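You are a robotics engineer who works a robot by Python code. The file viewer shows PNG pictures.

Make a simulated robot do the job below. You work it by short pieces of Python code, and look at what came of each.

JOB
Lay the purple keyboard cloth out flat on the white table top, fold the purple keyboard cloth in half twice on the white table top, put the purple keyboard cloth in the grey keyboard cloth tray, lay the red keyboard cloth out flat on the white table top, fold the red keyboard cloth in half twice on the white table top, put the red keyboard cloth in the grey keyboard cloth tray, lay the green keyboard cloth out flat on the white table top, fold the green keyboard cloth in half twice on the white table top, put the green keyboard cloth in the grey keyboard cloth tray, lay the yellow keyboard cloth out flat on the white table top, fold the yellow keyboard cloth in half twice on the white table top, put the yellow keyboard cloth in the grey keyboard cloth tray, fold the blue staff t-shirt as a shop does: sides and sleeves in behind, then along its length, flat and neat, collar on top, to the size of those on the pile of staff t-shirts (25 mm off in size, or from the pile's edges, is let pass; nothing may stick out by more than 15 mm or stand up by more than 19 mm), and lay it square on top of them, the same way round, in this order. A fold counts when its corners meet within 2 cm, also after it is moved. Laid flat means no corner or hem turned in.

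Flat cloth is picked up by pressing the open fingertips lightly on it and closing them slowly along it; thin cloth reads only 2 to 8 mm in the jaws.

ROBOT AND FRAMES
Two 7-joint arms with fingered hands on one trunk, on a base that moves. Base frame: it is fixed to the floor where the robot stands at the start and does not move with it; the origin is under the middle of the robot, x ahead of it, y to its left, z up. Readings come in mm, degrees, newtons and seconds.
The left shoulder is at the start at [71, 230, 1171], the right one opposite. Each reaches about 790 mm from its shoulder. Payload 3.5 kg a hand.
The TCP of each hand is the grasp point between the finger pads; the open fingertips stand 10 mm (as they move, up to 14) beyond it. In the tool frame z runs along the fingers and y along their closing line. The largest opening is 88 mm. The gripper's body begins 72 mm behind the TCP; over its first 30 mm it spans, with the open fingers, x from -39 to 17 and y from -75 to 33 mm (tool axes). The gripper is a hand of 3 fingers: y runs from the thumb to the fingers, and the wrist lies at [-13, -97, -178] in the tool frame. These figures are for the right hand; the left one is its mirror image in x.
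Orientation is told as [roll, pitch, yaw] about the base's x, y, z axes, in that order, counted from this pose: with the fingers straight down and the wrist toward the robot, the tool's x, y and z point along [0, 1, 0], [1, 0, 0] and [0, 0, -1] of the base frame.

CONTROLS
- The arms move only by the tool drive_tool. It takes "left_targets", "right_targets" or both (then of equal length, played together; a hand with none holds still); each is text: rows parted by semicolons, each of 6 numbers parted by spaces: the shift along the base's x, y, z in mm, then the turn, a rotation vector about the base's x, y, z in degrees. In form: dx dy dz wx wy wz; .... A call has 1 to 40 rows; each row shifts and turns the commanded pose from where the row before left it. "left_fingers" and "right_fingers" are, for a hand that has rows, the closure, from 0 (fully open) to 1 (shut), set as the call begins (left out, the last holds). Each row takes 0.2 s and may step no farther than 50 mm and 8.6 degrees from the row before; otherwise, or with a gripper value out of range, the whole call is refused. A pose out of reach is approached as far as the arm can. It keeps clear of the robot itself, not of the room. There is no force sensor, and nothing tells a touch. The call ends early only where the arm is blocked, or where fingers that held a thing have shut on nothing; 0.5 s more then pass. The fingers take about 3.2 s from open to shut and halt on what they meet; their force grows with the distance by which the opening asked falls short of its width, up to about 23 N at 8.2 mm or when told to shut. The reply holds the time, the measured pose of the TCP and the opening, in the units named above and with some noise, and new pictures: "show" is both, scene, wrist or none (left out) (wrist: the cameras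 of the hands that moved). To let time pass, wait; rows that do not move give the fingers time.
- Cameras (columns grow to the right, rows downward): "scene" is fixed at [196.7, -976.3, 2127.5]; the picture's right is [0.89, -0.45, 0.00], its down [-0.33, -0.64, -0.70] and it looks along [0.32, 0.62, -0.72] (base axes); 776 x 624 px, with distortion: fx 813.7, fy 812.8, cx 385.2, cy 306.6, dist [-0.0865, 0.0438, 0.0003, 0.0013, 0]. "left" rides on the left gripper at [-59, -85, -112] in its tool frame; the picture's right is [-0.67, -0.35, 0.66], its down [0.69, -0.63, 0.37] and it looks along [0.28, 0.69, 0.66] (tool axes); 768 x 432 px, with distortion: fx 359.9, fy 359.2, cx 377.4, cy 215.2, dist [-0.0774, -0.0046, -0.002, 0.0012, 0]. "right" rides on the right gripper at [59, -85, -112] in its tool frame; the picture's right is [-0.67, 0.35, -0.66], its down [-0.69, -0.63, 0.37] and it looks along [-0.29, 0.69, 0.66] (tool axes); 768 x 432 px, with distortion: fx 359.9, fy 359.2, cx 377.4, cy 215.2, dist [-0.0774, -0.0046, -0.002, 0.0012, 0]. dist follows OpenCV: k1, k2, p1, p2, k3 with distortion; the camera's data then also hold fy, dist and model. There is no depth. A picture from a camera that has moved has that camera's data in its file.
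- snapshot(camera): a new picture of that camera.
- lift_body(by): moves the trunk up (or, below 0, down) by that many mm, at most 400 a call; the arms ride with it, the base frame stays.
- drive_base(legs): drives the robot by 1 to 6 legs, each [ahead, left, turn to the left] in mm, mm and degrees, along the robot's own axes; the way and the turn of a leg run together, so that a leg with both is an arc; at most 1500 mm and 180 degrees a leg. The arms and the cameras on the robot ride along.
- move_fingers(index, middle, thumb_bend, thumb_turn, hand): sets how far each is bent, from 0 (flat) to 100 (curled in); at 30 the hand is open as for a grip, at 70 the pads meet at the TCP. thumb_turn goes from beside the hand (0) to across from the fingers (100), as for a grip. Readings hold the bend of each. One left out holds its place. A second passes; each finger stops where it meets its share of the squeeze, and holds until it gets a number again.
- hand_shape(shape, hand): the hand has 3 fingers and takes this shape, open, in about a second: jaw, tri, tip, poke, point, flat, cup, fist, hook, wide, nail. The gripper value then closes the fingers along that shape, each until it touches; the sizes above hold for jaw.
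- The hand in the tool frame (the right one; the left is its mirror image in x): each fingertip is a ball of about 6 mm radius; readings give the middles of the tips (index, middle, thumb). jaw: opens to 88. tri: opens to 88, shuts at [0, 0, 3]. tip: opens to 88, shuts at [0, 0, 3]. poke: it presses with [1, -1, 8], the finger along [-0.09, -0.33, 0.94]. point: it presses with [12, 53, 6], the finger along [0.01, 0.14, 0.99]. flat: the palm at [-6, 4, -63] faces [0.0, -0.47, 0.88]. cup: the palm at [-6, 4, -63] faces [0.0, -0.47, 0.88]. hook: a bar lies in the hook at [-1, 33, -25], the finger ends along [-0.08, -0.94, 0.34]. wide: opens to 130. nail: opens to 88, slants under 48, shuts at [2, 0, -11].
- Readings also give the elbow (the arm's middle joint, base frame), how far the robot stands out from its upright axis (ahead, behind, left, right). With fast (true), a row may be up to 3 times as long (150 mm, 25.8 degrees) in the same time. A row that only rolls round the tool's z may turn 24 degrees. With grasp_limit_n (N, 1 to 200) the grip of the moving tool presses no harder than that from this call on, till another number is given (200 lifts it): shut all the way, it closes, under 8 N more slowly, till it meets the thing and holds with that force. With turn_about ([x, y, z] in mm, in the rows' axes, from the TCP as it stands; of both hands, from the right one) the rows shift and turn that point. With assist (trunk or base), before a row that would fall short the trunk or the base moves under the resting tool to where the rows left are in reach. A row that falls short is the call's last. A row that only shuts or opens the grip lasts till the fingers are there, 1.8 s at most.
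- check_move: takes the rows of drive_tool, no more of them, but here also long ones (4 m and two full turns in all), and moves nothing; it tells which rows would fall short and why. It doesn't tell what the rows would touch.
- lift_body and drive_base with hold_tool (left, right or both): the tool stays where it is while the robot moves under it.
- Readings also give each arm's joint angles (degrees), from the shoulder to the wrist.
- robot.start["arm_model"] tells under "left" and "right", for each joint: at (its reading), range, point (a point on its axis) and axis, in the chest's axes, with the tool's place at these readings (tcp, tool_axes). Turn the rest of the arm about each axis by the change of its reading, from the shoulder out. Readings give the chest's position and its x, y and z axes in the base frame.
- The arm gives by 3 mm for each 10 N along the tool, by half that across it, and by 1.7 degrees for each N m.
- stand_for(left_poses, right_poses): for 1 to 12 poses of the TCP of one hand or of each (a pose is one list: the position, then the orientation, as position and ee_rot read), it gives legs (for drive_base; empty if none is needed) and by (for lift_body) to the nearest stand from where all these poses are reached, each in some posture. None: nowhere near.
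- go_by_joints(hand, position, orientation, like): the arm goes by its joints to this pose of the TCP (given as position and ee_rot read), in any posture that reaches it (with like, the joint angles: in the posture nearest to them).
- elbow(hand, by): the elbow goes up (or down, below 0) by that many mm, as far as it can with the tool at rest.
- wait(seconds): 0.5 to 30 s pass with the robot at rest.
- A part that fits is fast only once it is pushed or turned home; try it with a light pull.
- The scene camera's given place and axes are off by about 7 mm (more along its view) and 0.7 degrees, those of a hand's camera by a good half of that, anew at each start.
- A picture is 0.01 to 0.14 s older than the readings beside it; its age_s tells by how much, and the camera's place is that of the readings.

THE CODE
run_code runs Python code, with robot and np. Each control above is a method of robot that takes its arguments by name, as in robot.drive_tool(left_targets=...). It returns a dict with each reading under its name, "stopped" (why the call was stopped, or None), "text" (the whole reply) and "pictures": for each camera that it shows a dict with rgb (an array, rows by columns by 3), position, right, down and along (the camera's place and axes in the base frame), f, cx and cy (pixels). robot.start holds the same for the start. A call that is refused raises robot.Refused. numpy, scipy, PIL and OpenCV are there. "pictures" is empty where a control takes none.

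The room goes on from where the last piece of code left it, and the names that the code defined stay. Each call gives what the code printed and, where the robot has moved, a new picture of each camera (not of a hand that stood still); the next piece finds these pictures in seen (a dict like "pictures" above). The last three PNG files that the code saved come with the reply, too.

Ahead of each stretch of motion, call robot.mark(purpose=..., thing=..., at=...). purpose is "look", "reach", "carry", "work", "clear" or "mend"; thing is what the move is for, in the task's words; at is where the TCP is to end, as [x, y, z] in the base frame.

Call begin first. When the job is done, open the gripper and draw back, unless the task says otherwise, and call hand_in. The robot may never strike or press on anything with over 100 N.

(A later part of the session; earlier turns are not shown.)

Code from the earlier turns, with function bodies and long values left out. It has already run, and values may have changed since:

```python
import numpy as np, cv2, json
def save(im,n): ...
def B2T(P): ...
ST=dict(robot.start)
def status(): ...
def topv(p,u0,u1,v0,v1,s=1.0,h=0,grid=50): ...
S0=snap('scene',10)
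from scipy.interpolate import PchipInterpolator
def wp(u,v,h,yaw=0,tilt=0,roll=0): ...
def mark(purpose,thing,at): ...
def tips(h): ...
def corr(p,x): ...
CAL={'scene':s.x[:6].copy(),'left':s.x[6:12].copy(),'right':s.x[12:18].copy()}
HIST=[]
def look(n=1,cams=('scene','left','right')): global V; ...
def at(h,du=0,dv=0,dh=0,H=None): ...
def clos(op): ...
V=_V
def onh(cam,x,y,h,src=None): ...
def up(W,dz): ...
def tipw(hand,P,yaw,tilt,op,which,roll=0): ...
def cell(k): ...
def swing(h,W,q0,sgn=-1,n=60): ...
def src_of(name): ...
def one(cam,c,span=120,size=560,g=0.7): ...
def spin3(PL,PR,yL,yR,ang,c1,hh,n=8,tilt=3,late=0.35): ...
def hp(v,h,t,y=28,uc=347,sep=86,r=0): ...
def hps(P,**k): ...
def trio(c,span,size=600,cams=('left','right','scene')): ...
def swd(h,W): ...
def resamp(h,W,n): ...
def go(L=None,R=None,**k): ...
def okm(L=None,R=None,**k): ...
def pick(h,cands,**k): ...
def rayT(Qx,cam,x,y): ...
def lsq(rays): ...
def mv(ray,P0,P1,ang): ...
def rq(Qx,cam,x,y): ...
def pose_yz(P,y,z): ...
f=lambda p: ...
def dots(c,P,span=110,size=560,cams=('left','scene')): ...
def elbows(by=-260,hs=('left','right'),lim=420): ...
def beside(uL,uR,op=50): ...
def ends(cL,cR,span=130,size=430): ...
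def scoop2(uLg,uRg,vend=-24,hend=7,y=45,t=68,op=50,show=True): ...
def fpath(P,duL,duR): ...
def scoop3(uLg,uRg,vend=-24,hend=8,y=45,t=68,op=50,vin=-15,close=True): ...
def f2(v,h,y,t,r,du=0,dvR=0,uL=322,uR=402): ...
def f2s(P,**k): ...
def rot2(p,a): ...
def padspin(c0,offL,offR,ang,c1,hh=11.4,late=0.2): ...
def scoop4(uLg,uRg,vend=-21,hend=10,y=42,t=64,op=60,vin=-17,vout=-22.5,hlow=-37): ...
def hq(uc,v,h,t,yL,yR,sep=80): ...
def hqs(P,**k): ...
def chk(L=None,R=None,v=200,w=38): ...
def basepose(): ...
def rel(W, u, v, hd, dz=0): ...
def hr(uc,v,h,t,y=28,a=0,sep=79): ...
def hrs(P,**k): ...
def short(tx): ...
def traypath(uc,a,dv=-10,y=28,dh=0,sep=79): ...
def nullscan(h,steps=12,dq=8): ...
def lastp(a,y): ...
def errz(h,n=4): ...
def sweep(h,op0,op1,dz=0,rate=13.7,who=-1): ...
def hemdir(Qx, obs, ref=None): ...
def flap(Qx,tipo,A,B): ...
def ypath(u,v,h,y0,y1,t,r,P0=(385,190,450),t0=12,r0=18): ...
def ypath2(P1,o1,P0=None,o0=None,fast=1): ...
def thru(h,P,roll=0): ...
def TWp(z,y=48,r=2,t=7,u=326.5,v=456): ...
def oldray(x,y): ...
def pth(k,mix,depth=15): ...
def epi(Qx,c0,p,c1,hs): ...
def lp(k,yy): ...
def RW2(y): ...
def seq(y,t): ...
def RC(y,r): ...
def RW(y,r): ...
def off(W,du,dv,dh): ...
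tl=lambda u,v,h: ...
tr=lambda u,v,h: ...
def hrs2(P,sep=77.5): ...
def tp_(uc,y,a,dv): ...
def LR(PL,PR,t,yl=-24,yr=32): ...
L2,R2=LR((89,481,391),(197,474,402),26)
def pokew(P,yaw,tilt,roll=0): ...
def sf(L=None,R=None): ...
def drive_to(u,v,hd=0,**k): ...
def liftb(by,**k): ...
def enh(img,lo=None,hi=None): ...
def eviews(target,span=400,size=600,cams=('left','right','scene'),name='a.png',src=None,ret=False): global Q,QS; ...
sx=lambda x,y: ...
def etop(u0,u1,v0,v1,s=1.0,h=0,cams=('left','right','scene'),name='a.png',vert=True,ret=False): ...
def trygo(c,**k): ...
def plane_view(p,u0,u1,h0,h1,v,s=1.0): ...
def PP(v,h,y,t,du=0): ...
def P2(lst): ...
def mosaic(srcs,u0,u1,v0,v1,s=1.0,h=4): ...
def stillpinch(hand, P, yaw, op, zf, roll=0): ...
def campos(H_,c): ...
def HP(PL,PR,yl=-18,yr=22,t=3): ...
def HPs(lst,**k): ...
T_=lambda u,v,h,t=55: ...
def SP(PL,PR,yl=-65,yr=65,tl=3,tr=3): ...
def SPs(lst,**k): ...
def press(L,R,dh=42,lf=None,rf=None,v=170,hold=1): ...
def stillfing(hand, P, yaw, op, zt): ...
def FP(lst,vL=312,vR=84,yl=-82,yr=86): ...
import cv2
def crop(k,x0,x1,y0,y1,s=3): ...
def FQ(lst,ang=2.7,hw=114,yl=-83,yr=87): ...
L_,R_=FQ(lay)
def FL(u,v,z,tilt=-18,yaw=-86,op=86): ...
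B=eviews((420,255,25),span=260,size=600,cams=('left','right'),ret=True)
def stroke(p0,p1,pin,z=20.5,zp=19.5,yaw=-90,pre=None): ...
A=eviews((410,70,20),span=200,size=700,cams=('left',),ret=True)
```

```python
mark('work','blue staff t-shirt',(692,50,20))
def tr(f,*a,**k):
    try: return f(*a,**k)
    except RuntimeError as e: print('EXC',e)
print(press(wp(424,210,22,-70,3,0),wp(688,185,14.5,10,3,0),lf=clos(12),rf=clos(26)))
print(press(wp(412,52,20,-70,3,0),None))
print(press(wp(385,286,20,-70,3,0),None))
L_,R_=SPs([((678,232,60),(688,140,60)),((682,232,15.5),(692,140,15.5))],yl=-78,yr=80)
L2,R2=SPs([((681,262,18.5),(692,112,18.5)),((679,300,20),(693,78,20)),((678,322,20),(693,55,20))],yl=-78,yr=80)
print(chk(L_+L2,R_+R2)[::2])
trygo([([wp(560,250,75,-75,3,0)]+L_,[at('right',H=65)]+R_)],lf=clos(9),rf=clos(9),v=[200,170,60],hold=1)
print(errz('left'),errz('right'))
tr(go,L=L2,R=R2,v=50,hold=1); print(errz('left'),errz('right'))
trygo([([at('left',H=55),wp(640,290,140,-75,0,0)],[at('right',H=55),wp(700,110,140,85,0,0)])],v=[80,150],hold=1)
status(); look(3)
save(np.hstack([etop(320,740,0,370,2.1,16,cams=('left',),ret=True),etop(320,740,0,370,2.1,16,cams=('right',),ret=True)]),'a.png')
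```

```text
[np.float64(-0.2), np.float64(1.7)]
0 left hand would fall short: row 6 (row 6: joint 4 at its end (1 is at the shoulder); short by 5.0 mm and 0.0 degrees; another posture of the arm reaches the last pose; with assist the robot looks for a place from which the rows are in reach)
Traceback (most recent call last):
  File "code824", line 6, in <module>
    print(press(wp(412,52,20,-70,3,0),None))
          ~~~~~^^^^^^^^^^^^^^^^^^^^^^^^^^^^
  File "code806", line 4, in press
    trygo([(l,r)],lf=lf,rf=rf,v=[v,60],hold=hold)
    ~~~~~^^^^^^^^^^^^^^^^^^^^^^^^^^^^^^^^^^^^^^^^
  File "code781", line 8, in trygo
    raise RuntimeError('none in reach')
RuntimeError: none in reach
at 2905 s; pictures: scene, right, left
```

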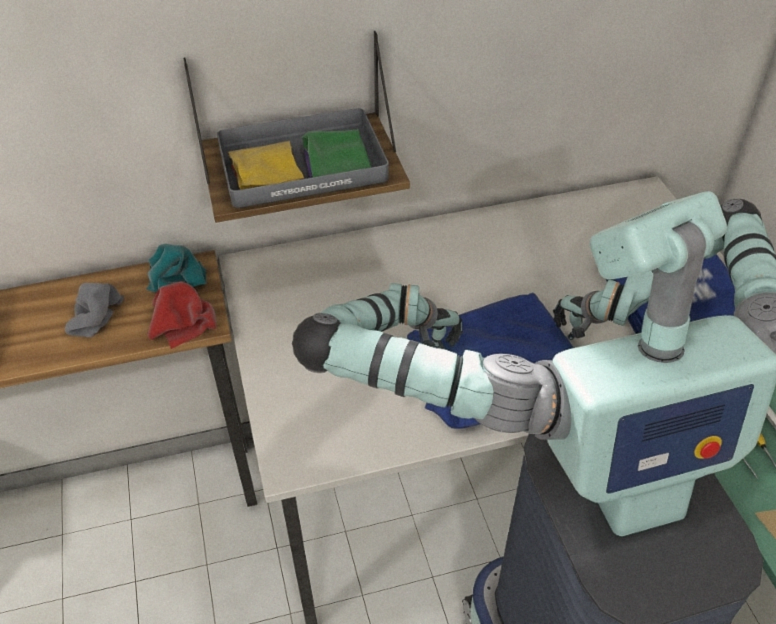

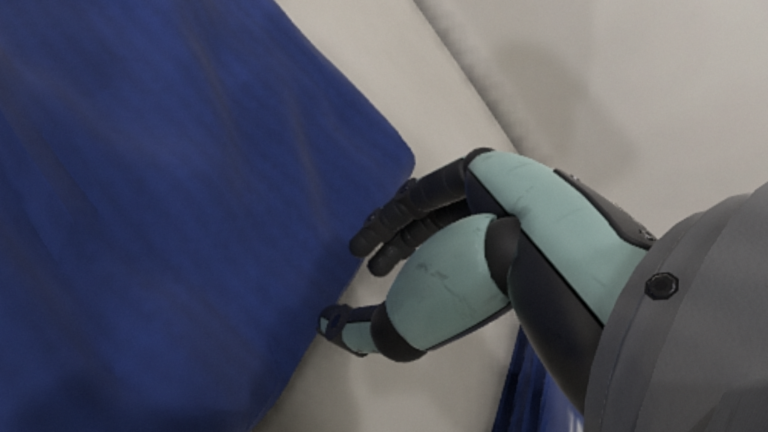

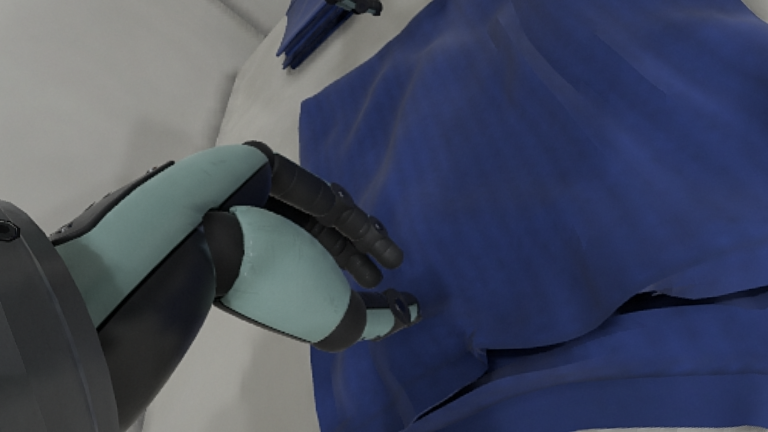

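```python
def pressT(cL,cR=None,**k):
    for W in cL:
        try: return press(W,cR,**k)
        except RuntimeError as e:
            if 'none' not in str(e): print('EXC',e); return
print(pressT([wp(408,52,19.5,y,t,0) for y,t in((-86,-4),(-92,-8),(-95,-14))],dh=36))
print(tr(press,wp(385,286,19.5,-75,3,0),None,dh=36))
L_,R_=SPs([((678,232,60),(688,140,60)),((682,232,15.5),(692,140,15.5))],yl=-78,yr=80)
L2,R2=SPs([((681,262,18.5),(692,112,18.5)),((679,300,20),(693,78,20)),((678,322,20),(693,55,20))],yl=-78,yr=80)
ok,n,tx=chk([wp(560,250,75,-75,3,0)]+L_+L2,[at('right',H=65)]+R_+R2); print(ok,tx[:300])
trygo([([wp(560,250,75,-75,3,0)]+L_,[at('right',H=65)]+R_)],lf=clos(9),rf=clos(9),v=[200,170,60],hold=1)
print(errz('left'),errz('right'))
tr(go,L=L2,R=R2,v=50,hold=1); print(errz('left'),errz('right'))
trygo([([at('left',H=55),wp(640,290,140,-75,0,0)],[at('right',H=55),wp(700,110,140,85,0,0)])],v=[80,150],hold=1)
status(); look(3)
save(np.hstack([etop(320,740,0,370,2.1,16,cams=('left',),ret=True),etop(320,740,0,370,2.1,16,cams=('right',),ret=True)]),'a.png')
etop(280,780,-40,400,2.0,10,cams=('scene',),name='c.png')
```

```text
[np.float64(0.2)]
[np.float64(0.0)]
True every row is in reach
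left fingertips at the last pose, as now bent (base frame): [[1099.0, 15.0, 797.0], [1099.0, 29.0, 797.0], [1074.0, 20.0, 796.0]]
right fingertips at the last pose, as now bent (base frame): [[1027.0, -241.0, 799.0], [1032.0, -228.0, 799.0], [1065.0, -251.0, 798.0]]
[0.3 0.4 0.1] [0.1 0.4 1.7]
[ 0.7  0.1 -0.3] [0.1 0.8 0.8]
left T [640.2 290.1 139.5] ytr [-75.2  -0.1   0.1] open 8.5 err [ 0.2  0.1 -0.5] elbow [290.1 137.2 324. ] q [  86.   42.  -69.   93. -106.   62.  154.]
right T [699.5 111.  141.3] ytr [85.2 -0.3  0.2] open 9.9 err [-0.5  1.   1.3] elbow [964.2  64.5 550. ] q [ 139.   54. -140.  136.   48.    1.   50.]
t 2923.8 base [ 626.6 -231.1] -0.4 chest [ 626.2 -204.5  342.6] bow 10.0 [-199.0, 255.0] stopped None
at 2924 s; pictures: scene, right, left, a.png, c.png
```

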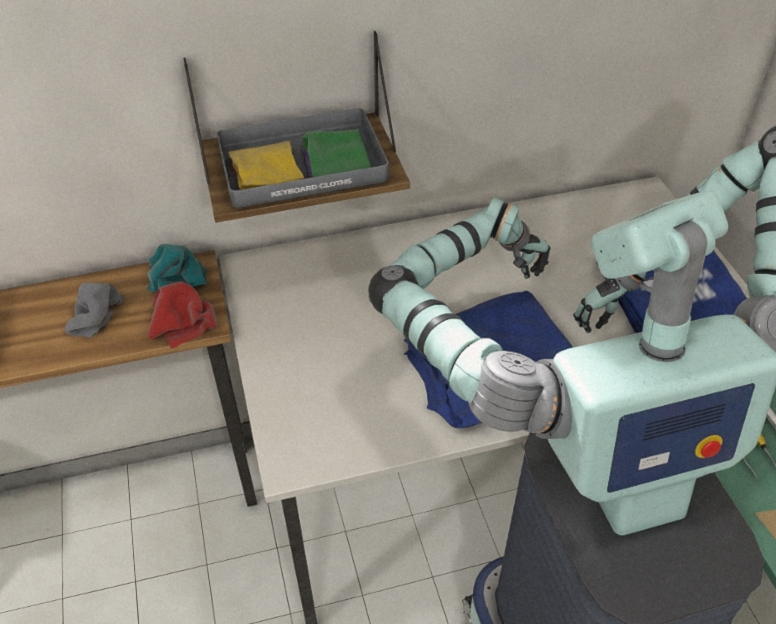

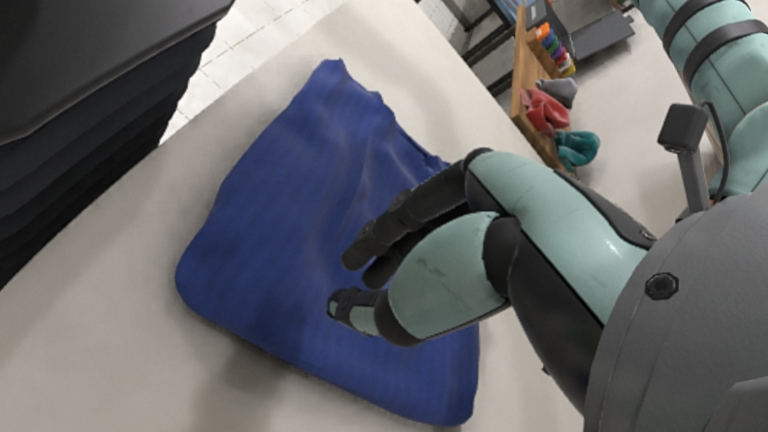

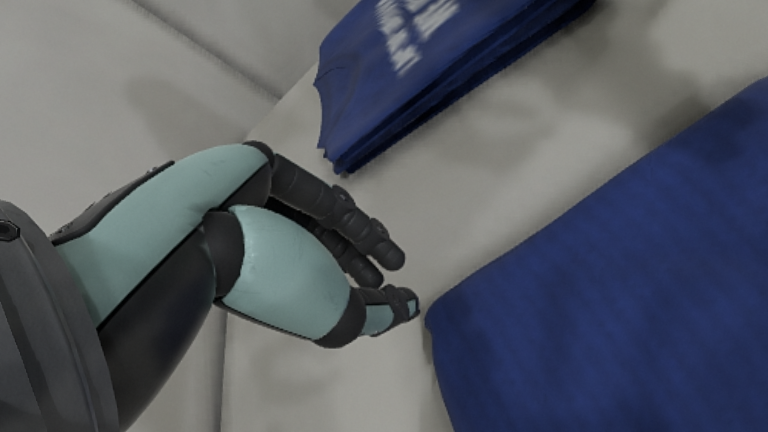

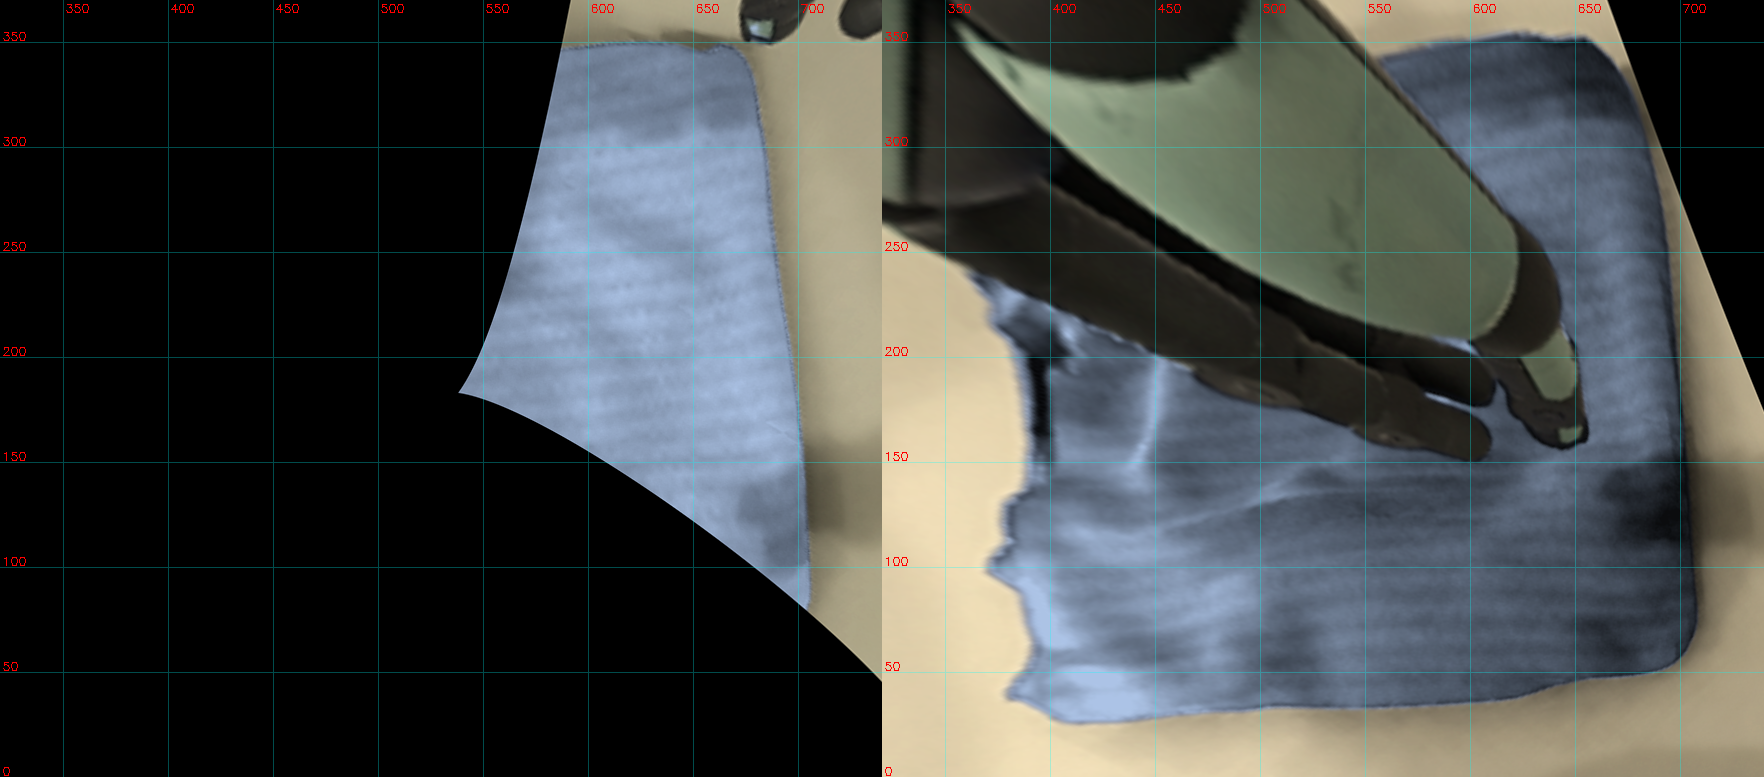

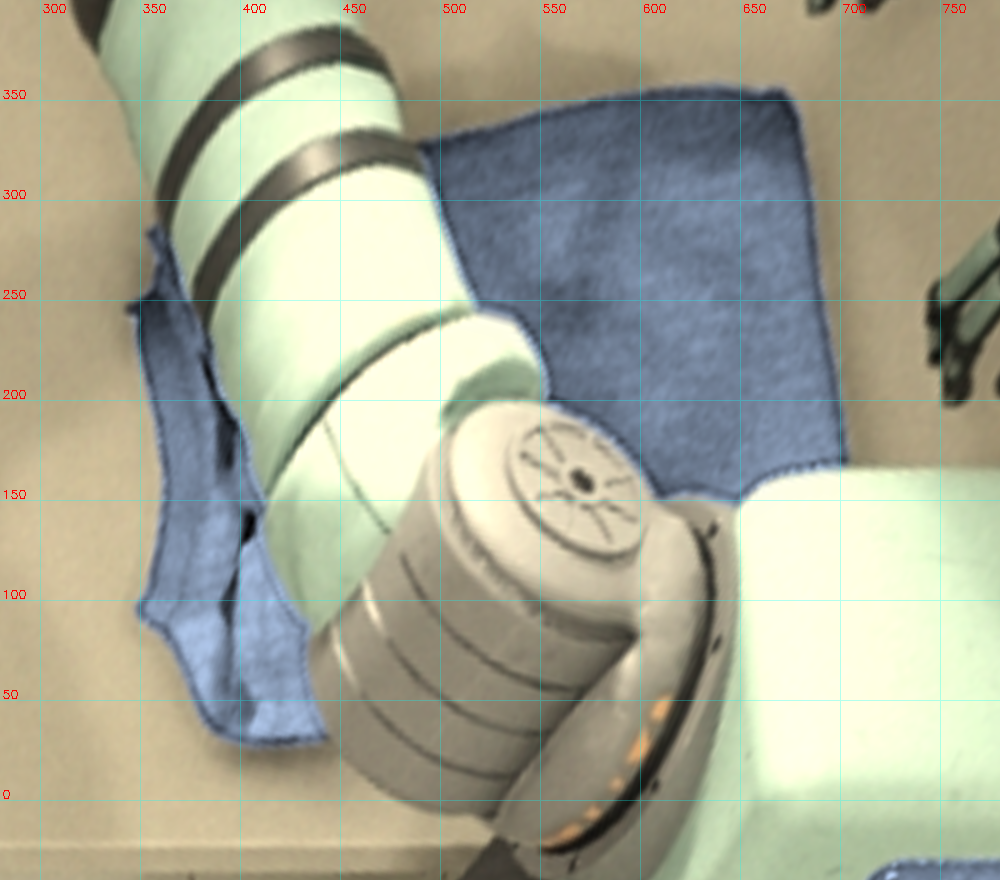

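```python
def spinP(c0,oL,oR,yL,yR,ang,cs,hh,n=10,tilt=3):
    L=[];R=[]; cs=np.array([c0]+cs,float); ts=np.linspace(0,1,len(cs)); f=PchipInterpolator(ts,cs)
    for k in range(n+1):
        t=k/n; a=np.radians(ang*t); M=np.array([[np.cos(a),-np.sin(a)],[np.sin(a),np.cos(a)]]); c=f(t)
        L.append(wp(*(c+M@np.array(oL)),hh,yL+ang*t,tilt,0)); R.append(wp(*(c+M@np.array(oR)),hh,yR+ang*t,tilt,0))
    return L,R
best=None
for yL,yR in((-100,15),(-105,22),(-95,25),(-110,30)):
    SL,SR=spinP((520,187),(-70,72),(72,-68),yL,yR,85.5,[(560,224),(600,208)],17.0)
    ok,n,tx=chk([up(SL[0],45)]+SL+[up(SL[-1],40)],[up(SR[0],45)]+SR+[up(SR[-1],40)],200,42); print(yL,yR,ok,n,tx.split('\n')[0][:250] , '' if ok else tx.split('\n')[1][:200])
    if ok and best is None: best=(SL,SR)
print(best is not None)
if best:
    SL,SR=best
    mark('work','blue staff t-shirt',(673,275,17))
    go(L=[up(SL[0],45),up(SL[0],12),SL[0]],R=[up(SR[0],45),up(SR[0],12),SR[0]],lf=clos(22),rf=clos(22),v=[170,80,30],w=42,hold=1)
    print(tips('left'),tips('right'),errz('left'),errz('right'))
```

```text
-100 15 True 22 every row is in reach 
-105 22 True 21 every row is in reach 
-95 25 True 21 every row is in reach 
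-110 30 True 20 every row is in reach 
True
[[463.8 251.5  15.2]
 [468.2 264.6  16. ]
 [431.6 261.4  15.4]] [[580.9 133.9  16.3]
 [593.9 139.3  16.7]
 [595.2 102.5  16.8]] [-1.  -0.1  1.3] [-1.9  0.4  2.5]
at 2927 s; pictures: scene, right, left
```

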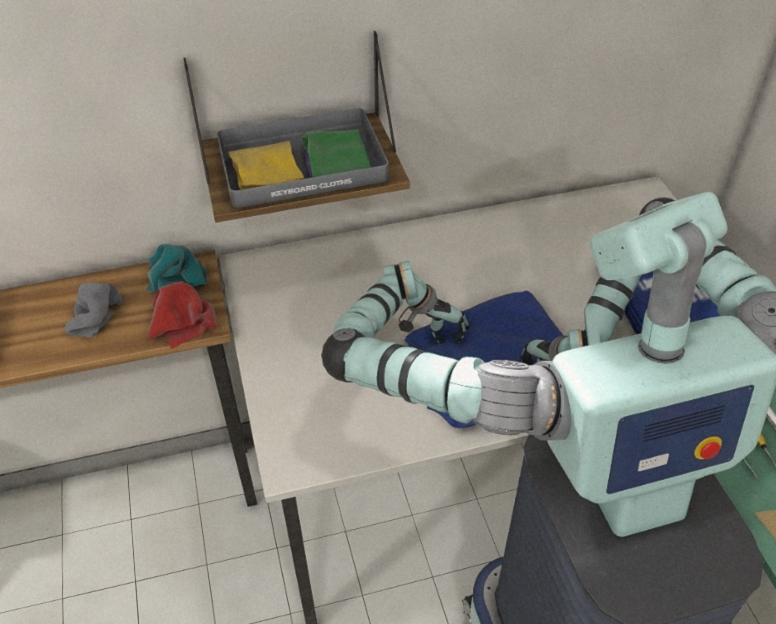

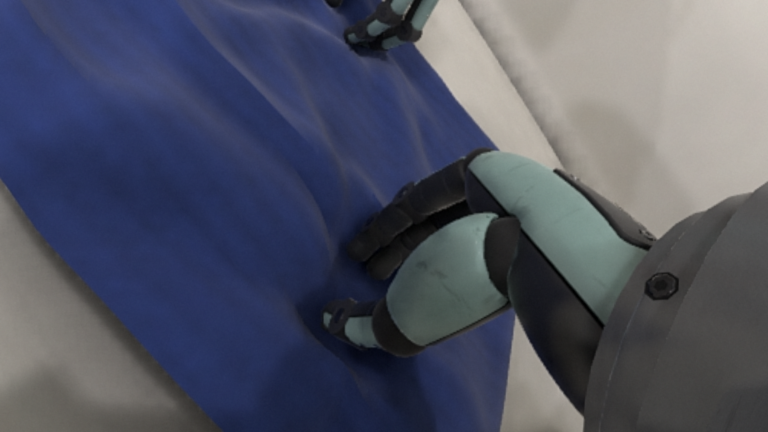

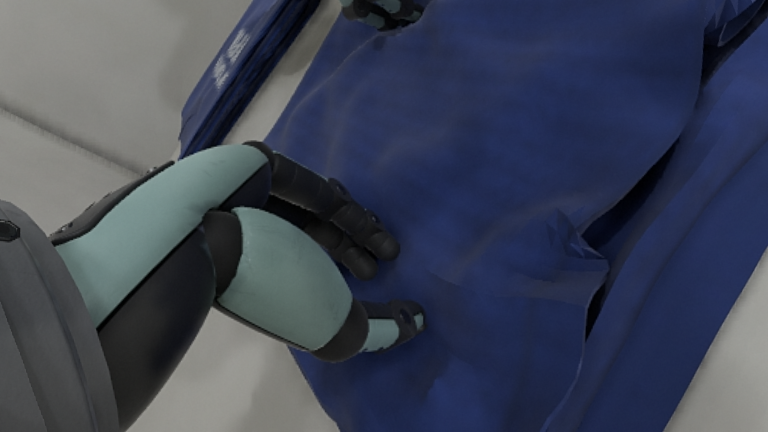

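```python
tr(go,L=SL[1:4],R=SR[1:4],v=70,w=20)
print(errz('left'),errz('right')); look(2)
save(np.hstack([etop(300,800,-30,450,1.2,14,cams=(c,),ret=True) for c in('left','right','scene')]),'a.png')
```

```text
[-1.1  0.5  1.5] [-2.6 -1.1  2.6]
at 2930 s; pictures: scene, right, left, a.png
```

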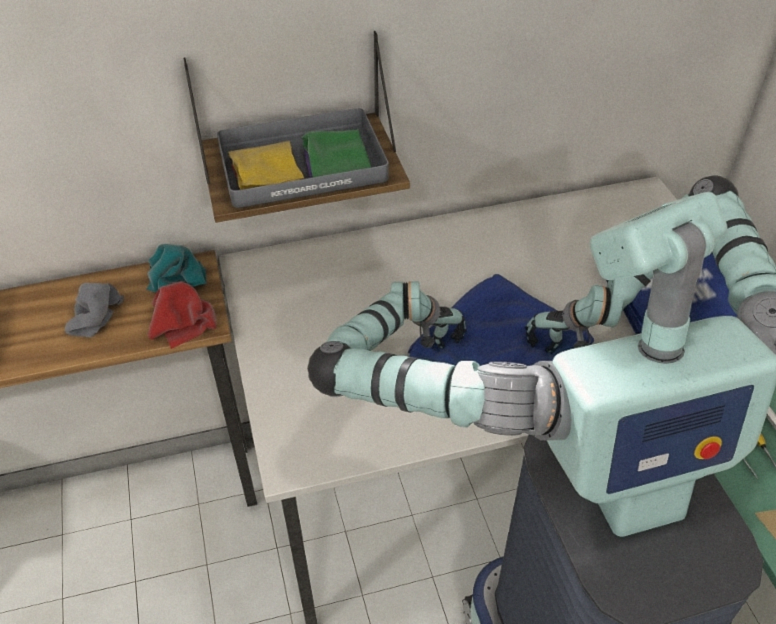

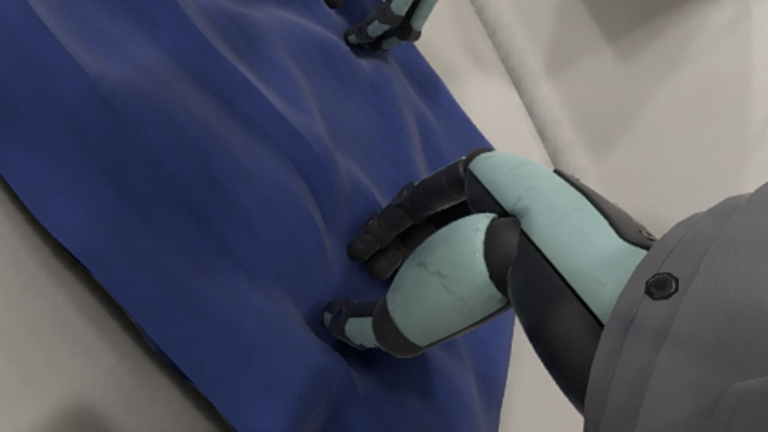

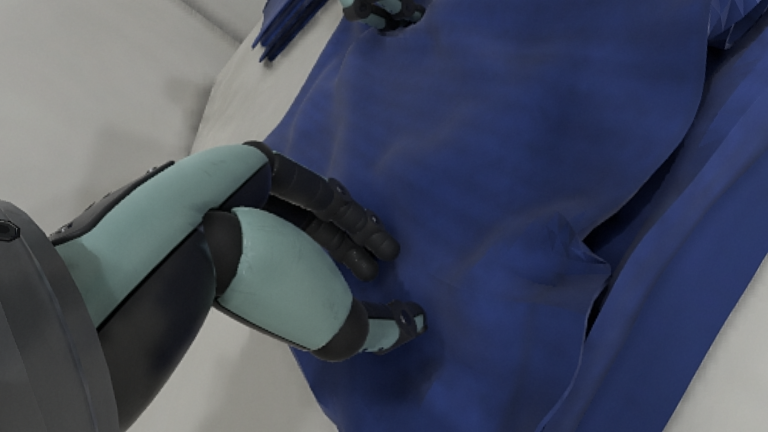

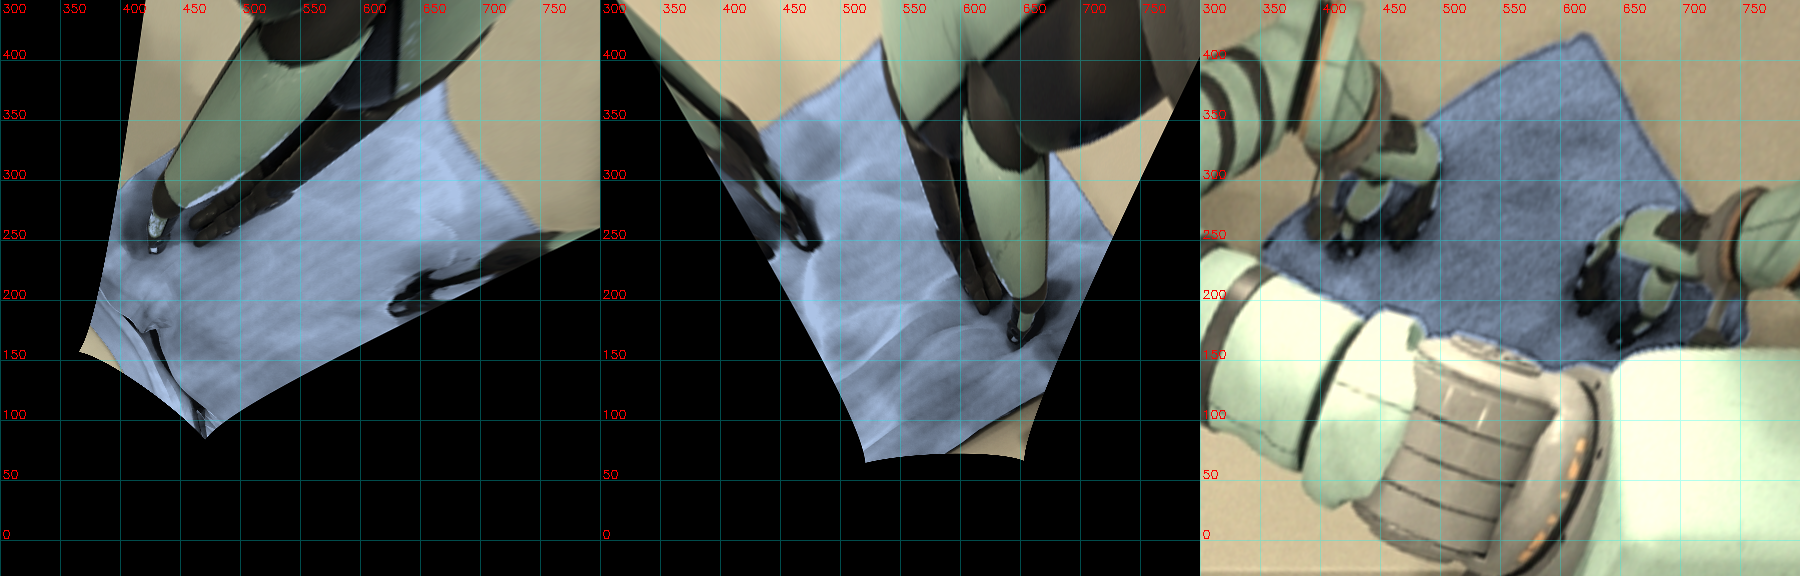

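```python
tr(go,L=SL[4:],R=SR[4:],v=75,w=22)
print(errz('left'),errz('right'))
mark('look','blue staff t-shirt',(760,300,110))
trygo([([at('left',H=50),wp(430,300,110,-88,12,0)],[at('right',H=50),wp(770,300,110,88,12,0)])],v=[80,150],hold=1)
status(); look(3)
save(np.hstack([etop(420,780,0,420,2.4,14,cams=(c,),ret=True) for c in('left','right')]),'a.png')
etop(380,820,-20,440,2.0,14,cams=('scene',),name='c.png')
```

```text
[-0.7  0.5  1.6] [-1.3  0.3  3. ]
left T [429.5 300.1 109.5] ytr [-88.1  11.8   0.1] open 20.8 err [-0.5  0.1 -0.5] elbow [217.7  87.4 438. ] q [ 111.   64. -130.   86.   -8.   53.   56.]
right T [769.5 300.3 110.6] ytr [88.1 11.7  0. ] open 20.1 err [-0.5  0.3  0.6] elbow [1015.8  100.9  435. ] q [ 110.   59. -125.   88.   -8.   46.   65.]
t 2938.4 base [ 626.6 -231.1] -0.4 chest [ 625.9 -203.6  340.4] bow 10.1 [-199.0, 255.0] stopped None
at 2938 s; pictures: scene, right, left, a.png, c.png
```

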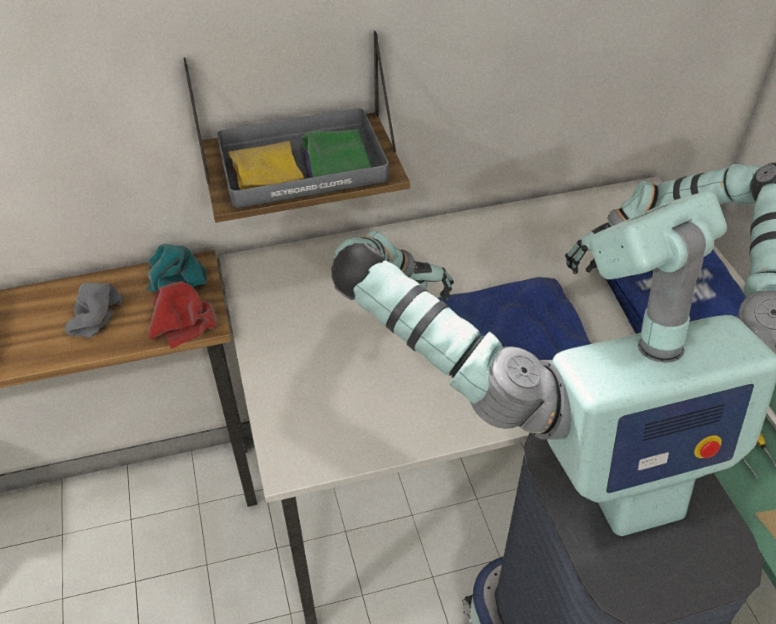

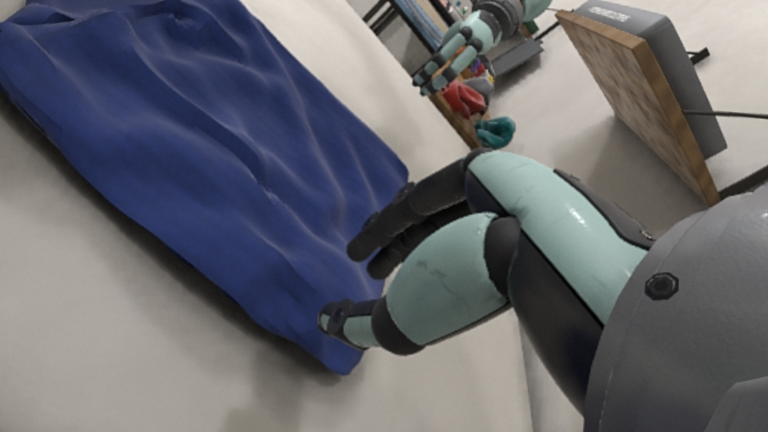

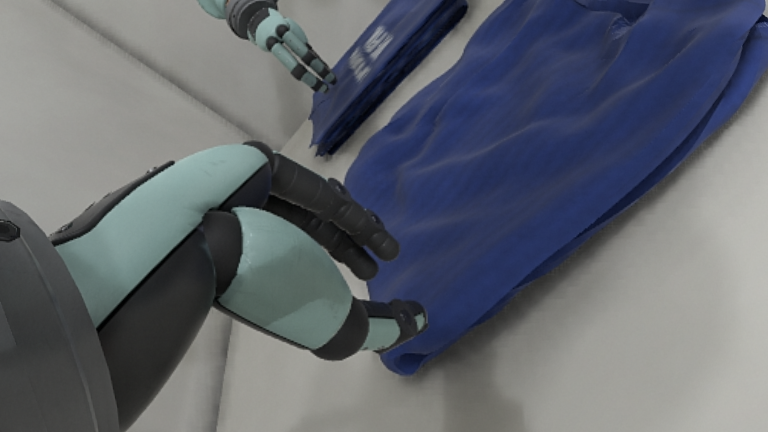

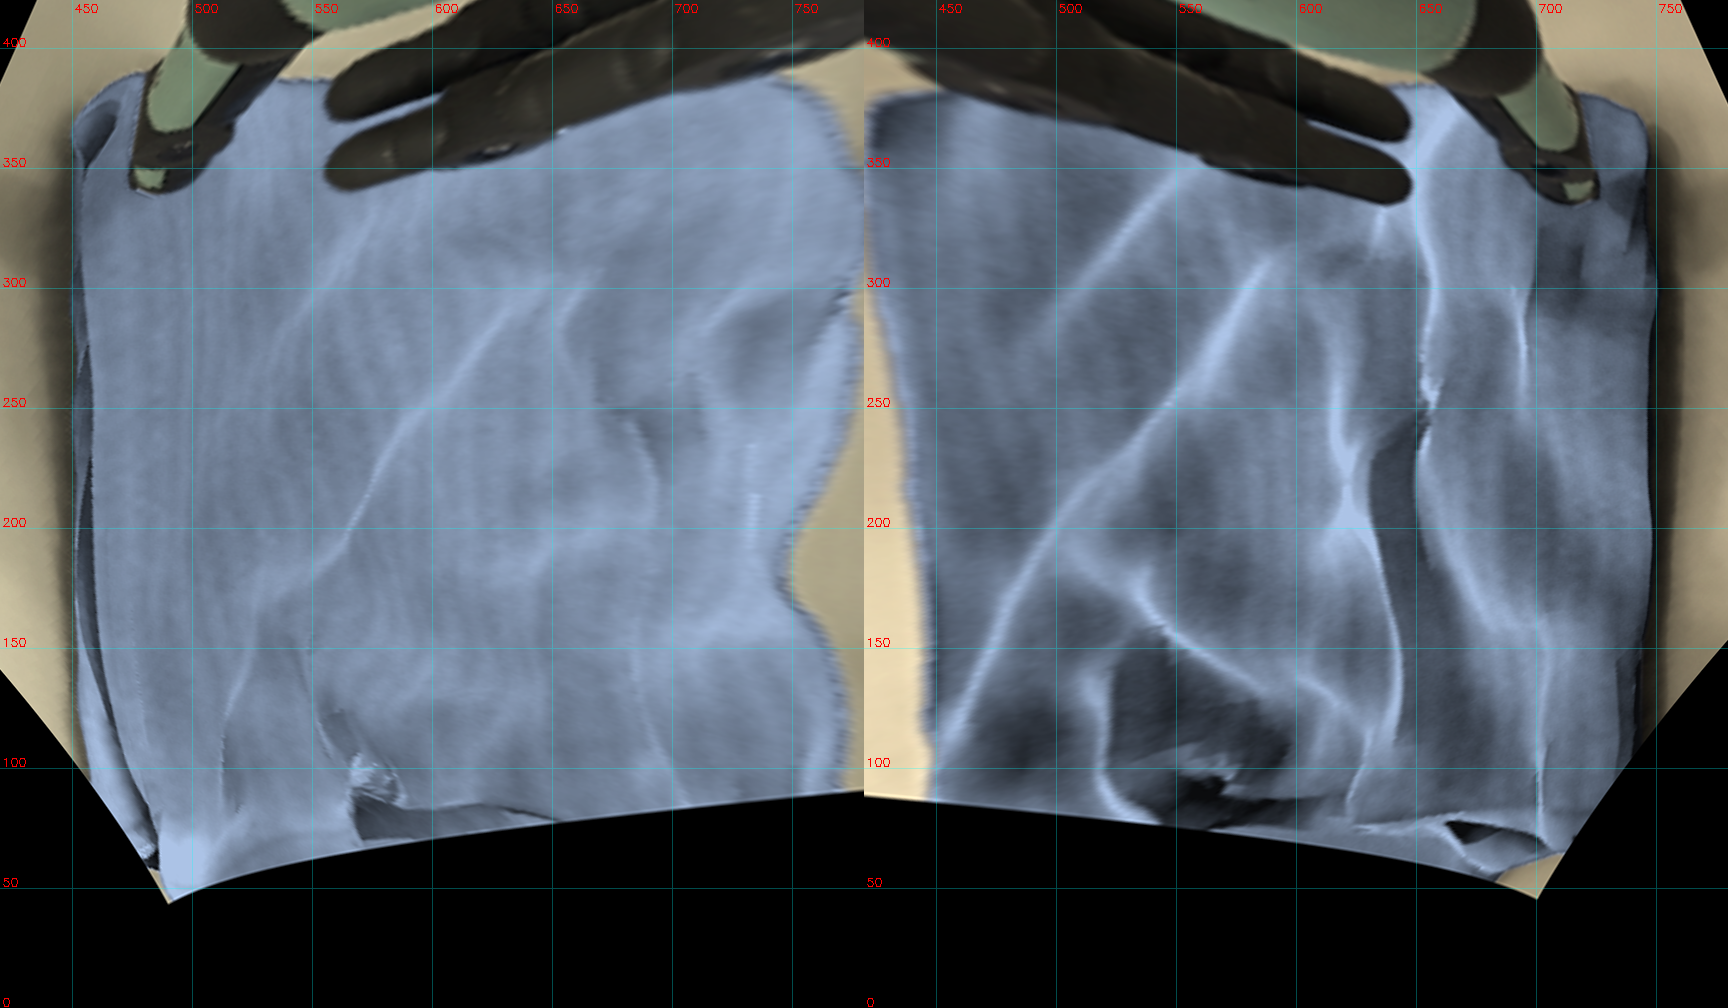

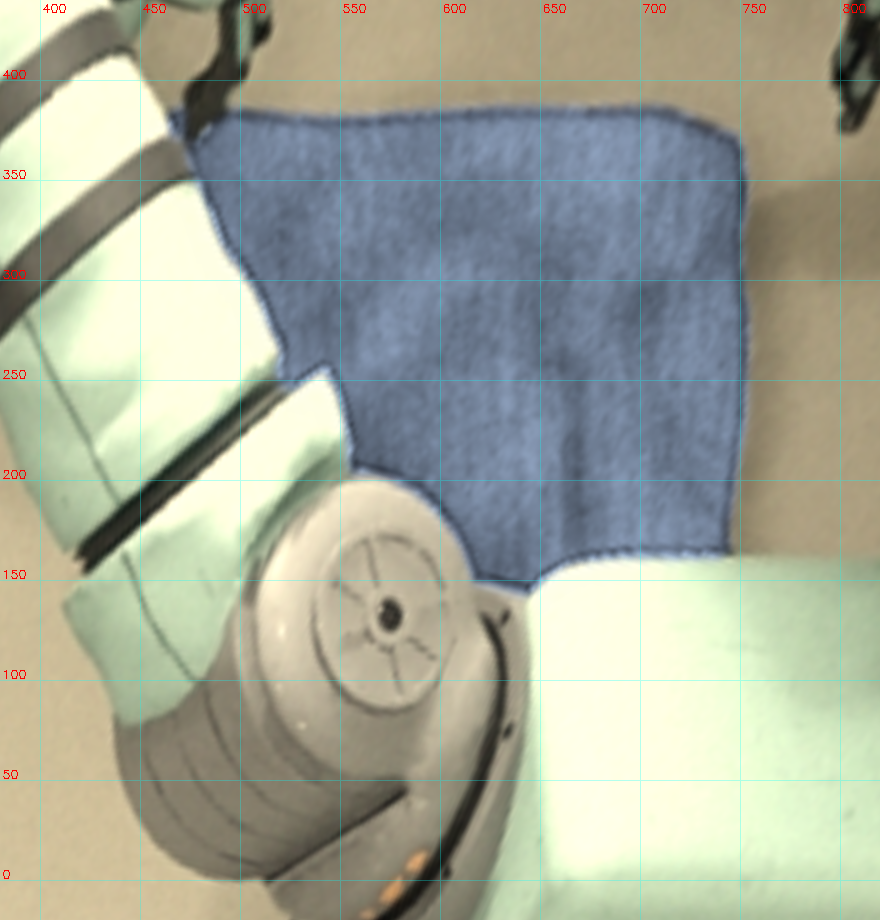

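```python
print([ (k,ST[k]) for k in ST if 'stand' in k or 'trunk' in k])
print(type(S0), list(S0)[:30] if hasattr(S0,'keys') else '')
im=robot.start['pictures']['scene']['rgb']
save(cv2.resize(im[150:624,400:776],None,fx=3,fy=3,interpolation=cv2.INTER_CUBIC),'a.png')
import re
hits=[]
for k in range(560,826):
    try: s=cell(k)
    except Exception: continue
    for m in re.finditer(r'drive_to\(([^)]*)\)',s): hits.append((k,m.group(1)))
print(hits[-45:])
print(src_of('ori')); print(src_of('liftb')); print(src_of('basepose'))
```

```text
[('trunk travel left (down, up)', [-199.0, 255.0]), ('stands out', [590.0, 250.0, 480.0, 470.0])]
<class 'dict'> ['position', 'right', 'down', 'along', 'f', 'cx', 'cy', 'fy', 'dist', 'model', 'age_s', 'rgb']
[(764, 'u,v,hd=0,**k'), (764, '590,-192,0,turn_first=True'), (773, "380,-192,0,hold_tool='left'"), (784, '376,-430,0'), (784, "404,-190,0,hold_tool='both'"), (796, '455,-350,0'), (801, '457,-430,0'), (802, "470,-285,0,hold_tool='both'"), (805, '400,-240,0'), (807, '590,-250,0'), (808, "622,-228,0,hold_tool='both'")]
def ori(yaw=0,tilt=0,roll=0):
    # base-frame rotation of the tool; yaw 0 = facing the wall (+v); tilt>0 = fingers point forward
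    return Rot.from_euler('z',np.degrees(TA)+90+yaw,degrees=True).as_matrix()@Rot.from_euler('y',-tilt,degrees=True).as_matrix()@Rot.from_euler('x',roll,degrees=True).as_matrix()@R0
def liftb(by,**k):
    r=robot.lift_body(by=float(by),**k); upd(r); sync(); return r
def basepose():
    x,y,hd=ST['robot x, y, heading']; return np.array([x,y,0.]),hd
at 2938 s; pictures: a.png
```

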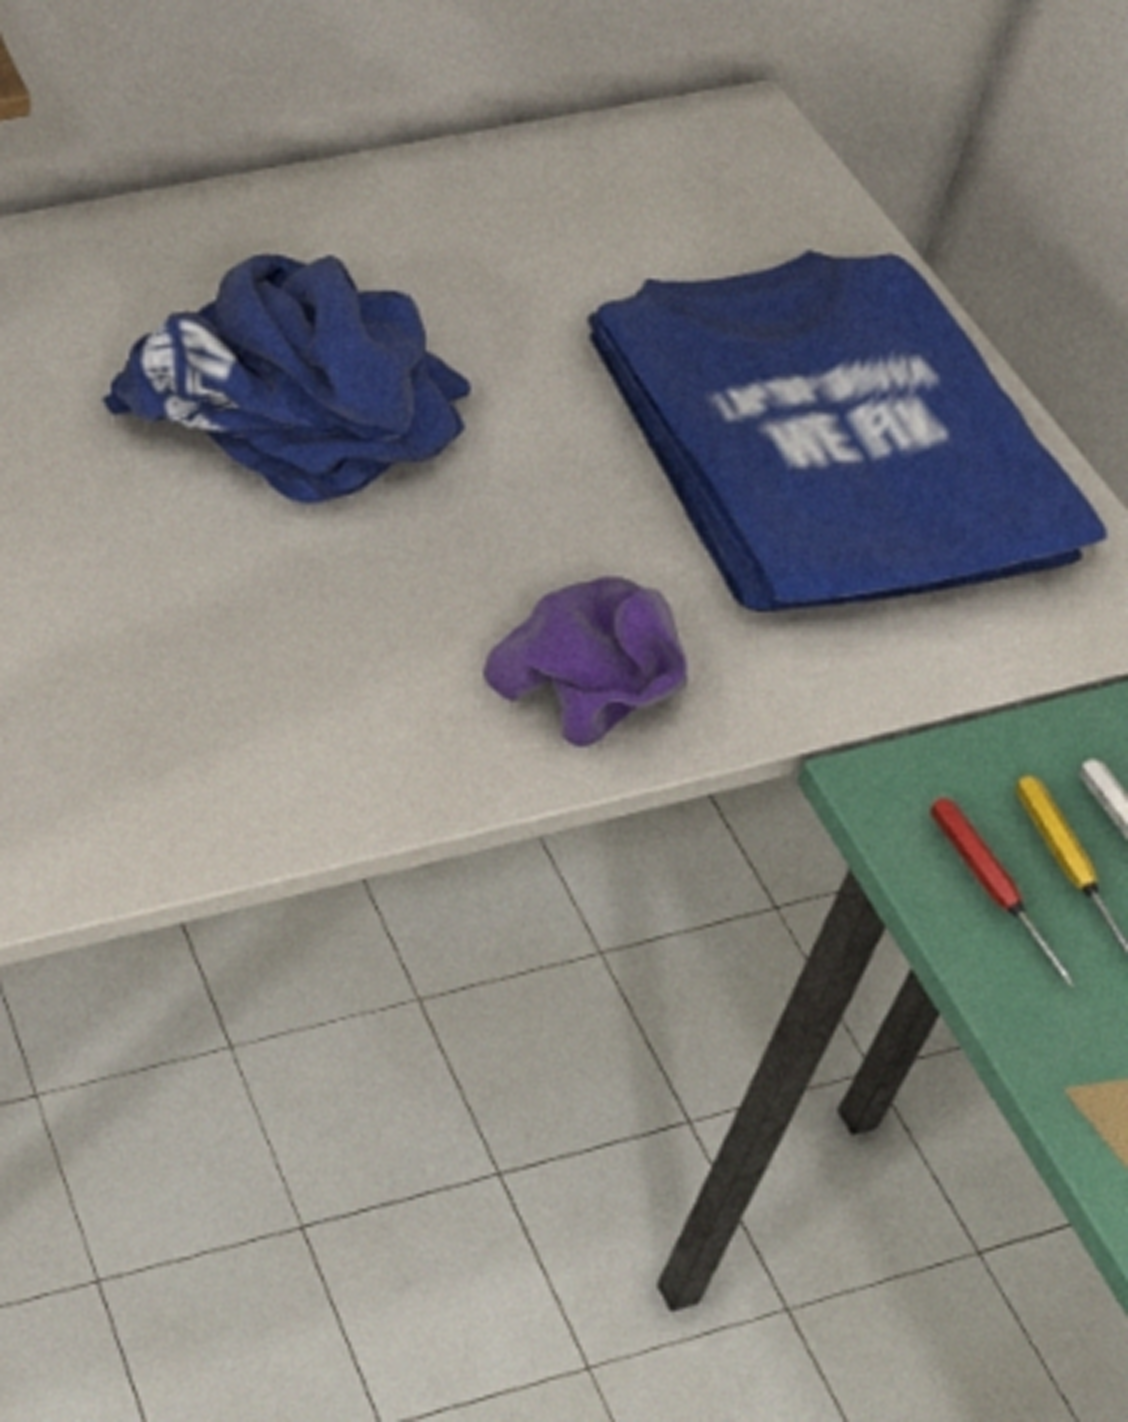

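```python
hf=B2T(np.array([0,0,0.]))[2]; print('floor',hf)
S0c=corr(S0,CAL['scene'])
for x,y in((660,1295),(675,1310),(698,1302),(842,1118),(855,1133),(873,1127)):
    print(onh('scene',400+x/3,150+y/3,hf,{'scene':S0c}).round(0))
for x,y in((805,765),(1128,680),(1128,1290)): print(onh('scene',400+x/3,150+y/3,0,{'scene':S0c}).round(0))
ims=[]
for i in range(len(HIST)-14,len(HIST)):
    for c in('left','right'):
        p=HIST[i][c]; t=B2T(p['position'])
        if t[1]<30: print(i,c,t.round(0)); ims.append((i,c))
out=[]
for i,c in ims[-4:]:
    p=dict(HIST[i][c]); out.append(topv(p,330,930,-520,120,0.7,hf+150))
p=dict(V['scene']); out.append(topv(p,330,930,-520,120,0.7,hf+150))
save(np.hstack(out[-4:]),'a.png')
save(np.vstack([np.hstack([HIST[i][c]['rgb'] for i,c in ims[-4:-2]]),np.hstack([HIST[i][c]['rgb'] for i,c in ims[-2:]])]),'b.png')
```

```text
floor -780.0
[ 887.  -71. -780.]
[ 894.  -88. -780.]
[ 918.  -87. -780.]
[1140.   46. -780.]
[1145.   28. -780.]
[1165.   28. -780.]
[837. -26.   0.]
[1101.  -22.    0.]
[ 836. -427.    0.]
706 right [858.  21. 171.]
707 right [879.  20. 278.]
708 right [915.  20. 389.]
709 right [510.   1. 221.]
710 right [532.   0. 174.]
715 left [315.  -2. 179.]
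715 right [701.  21. 132.]
at 2938 s; pictures: a.png, b.png
```

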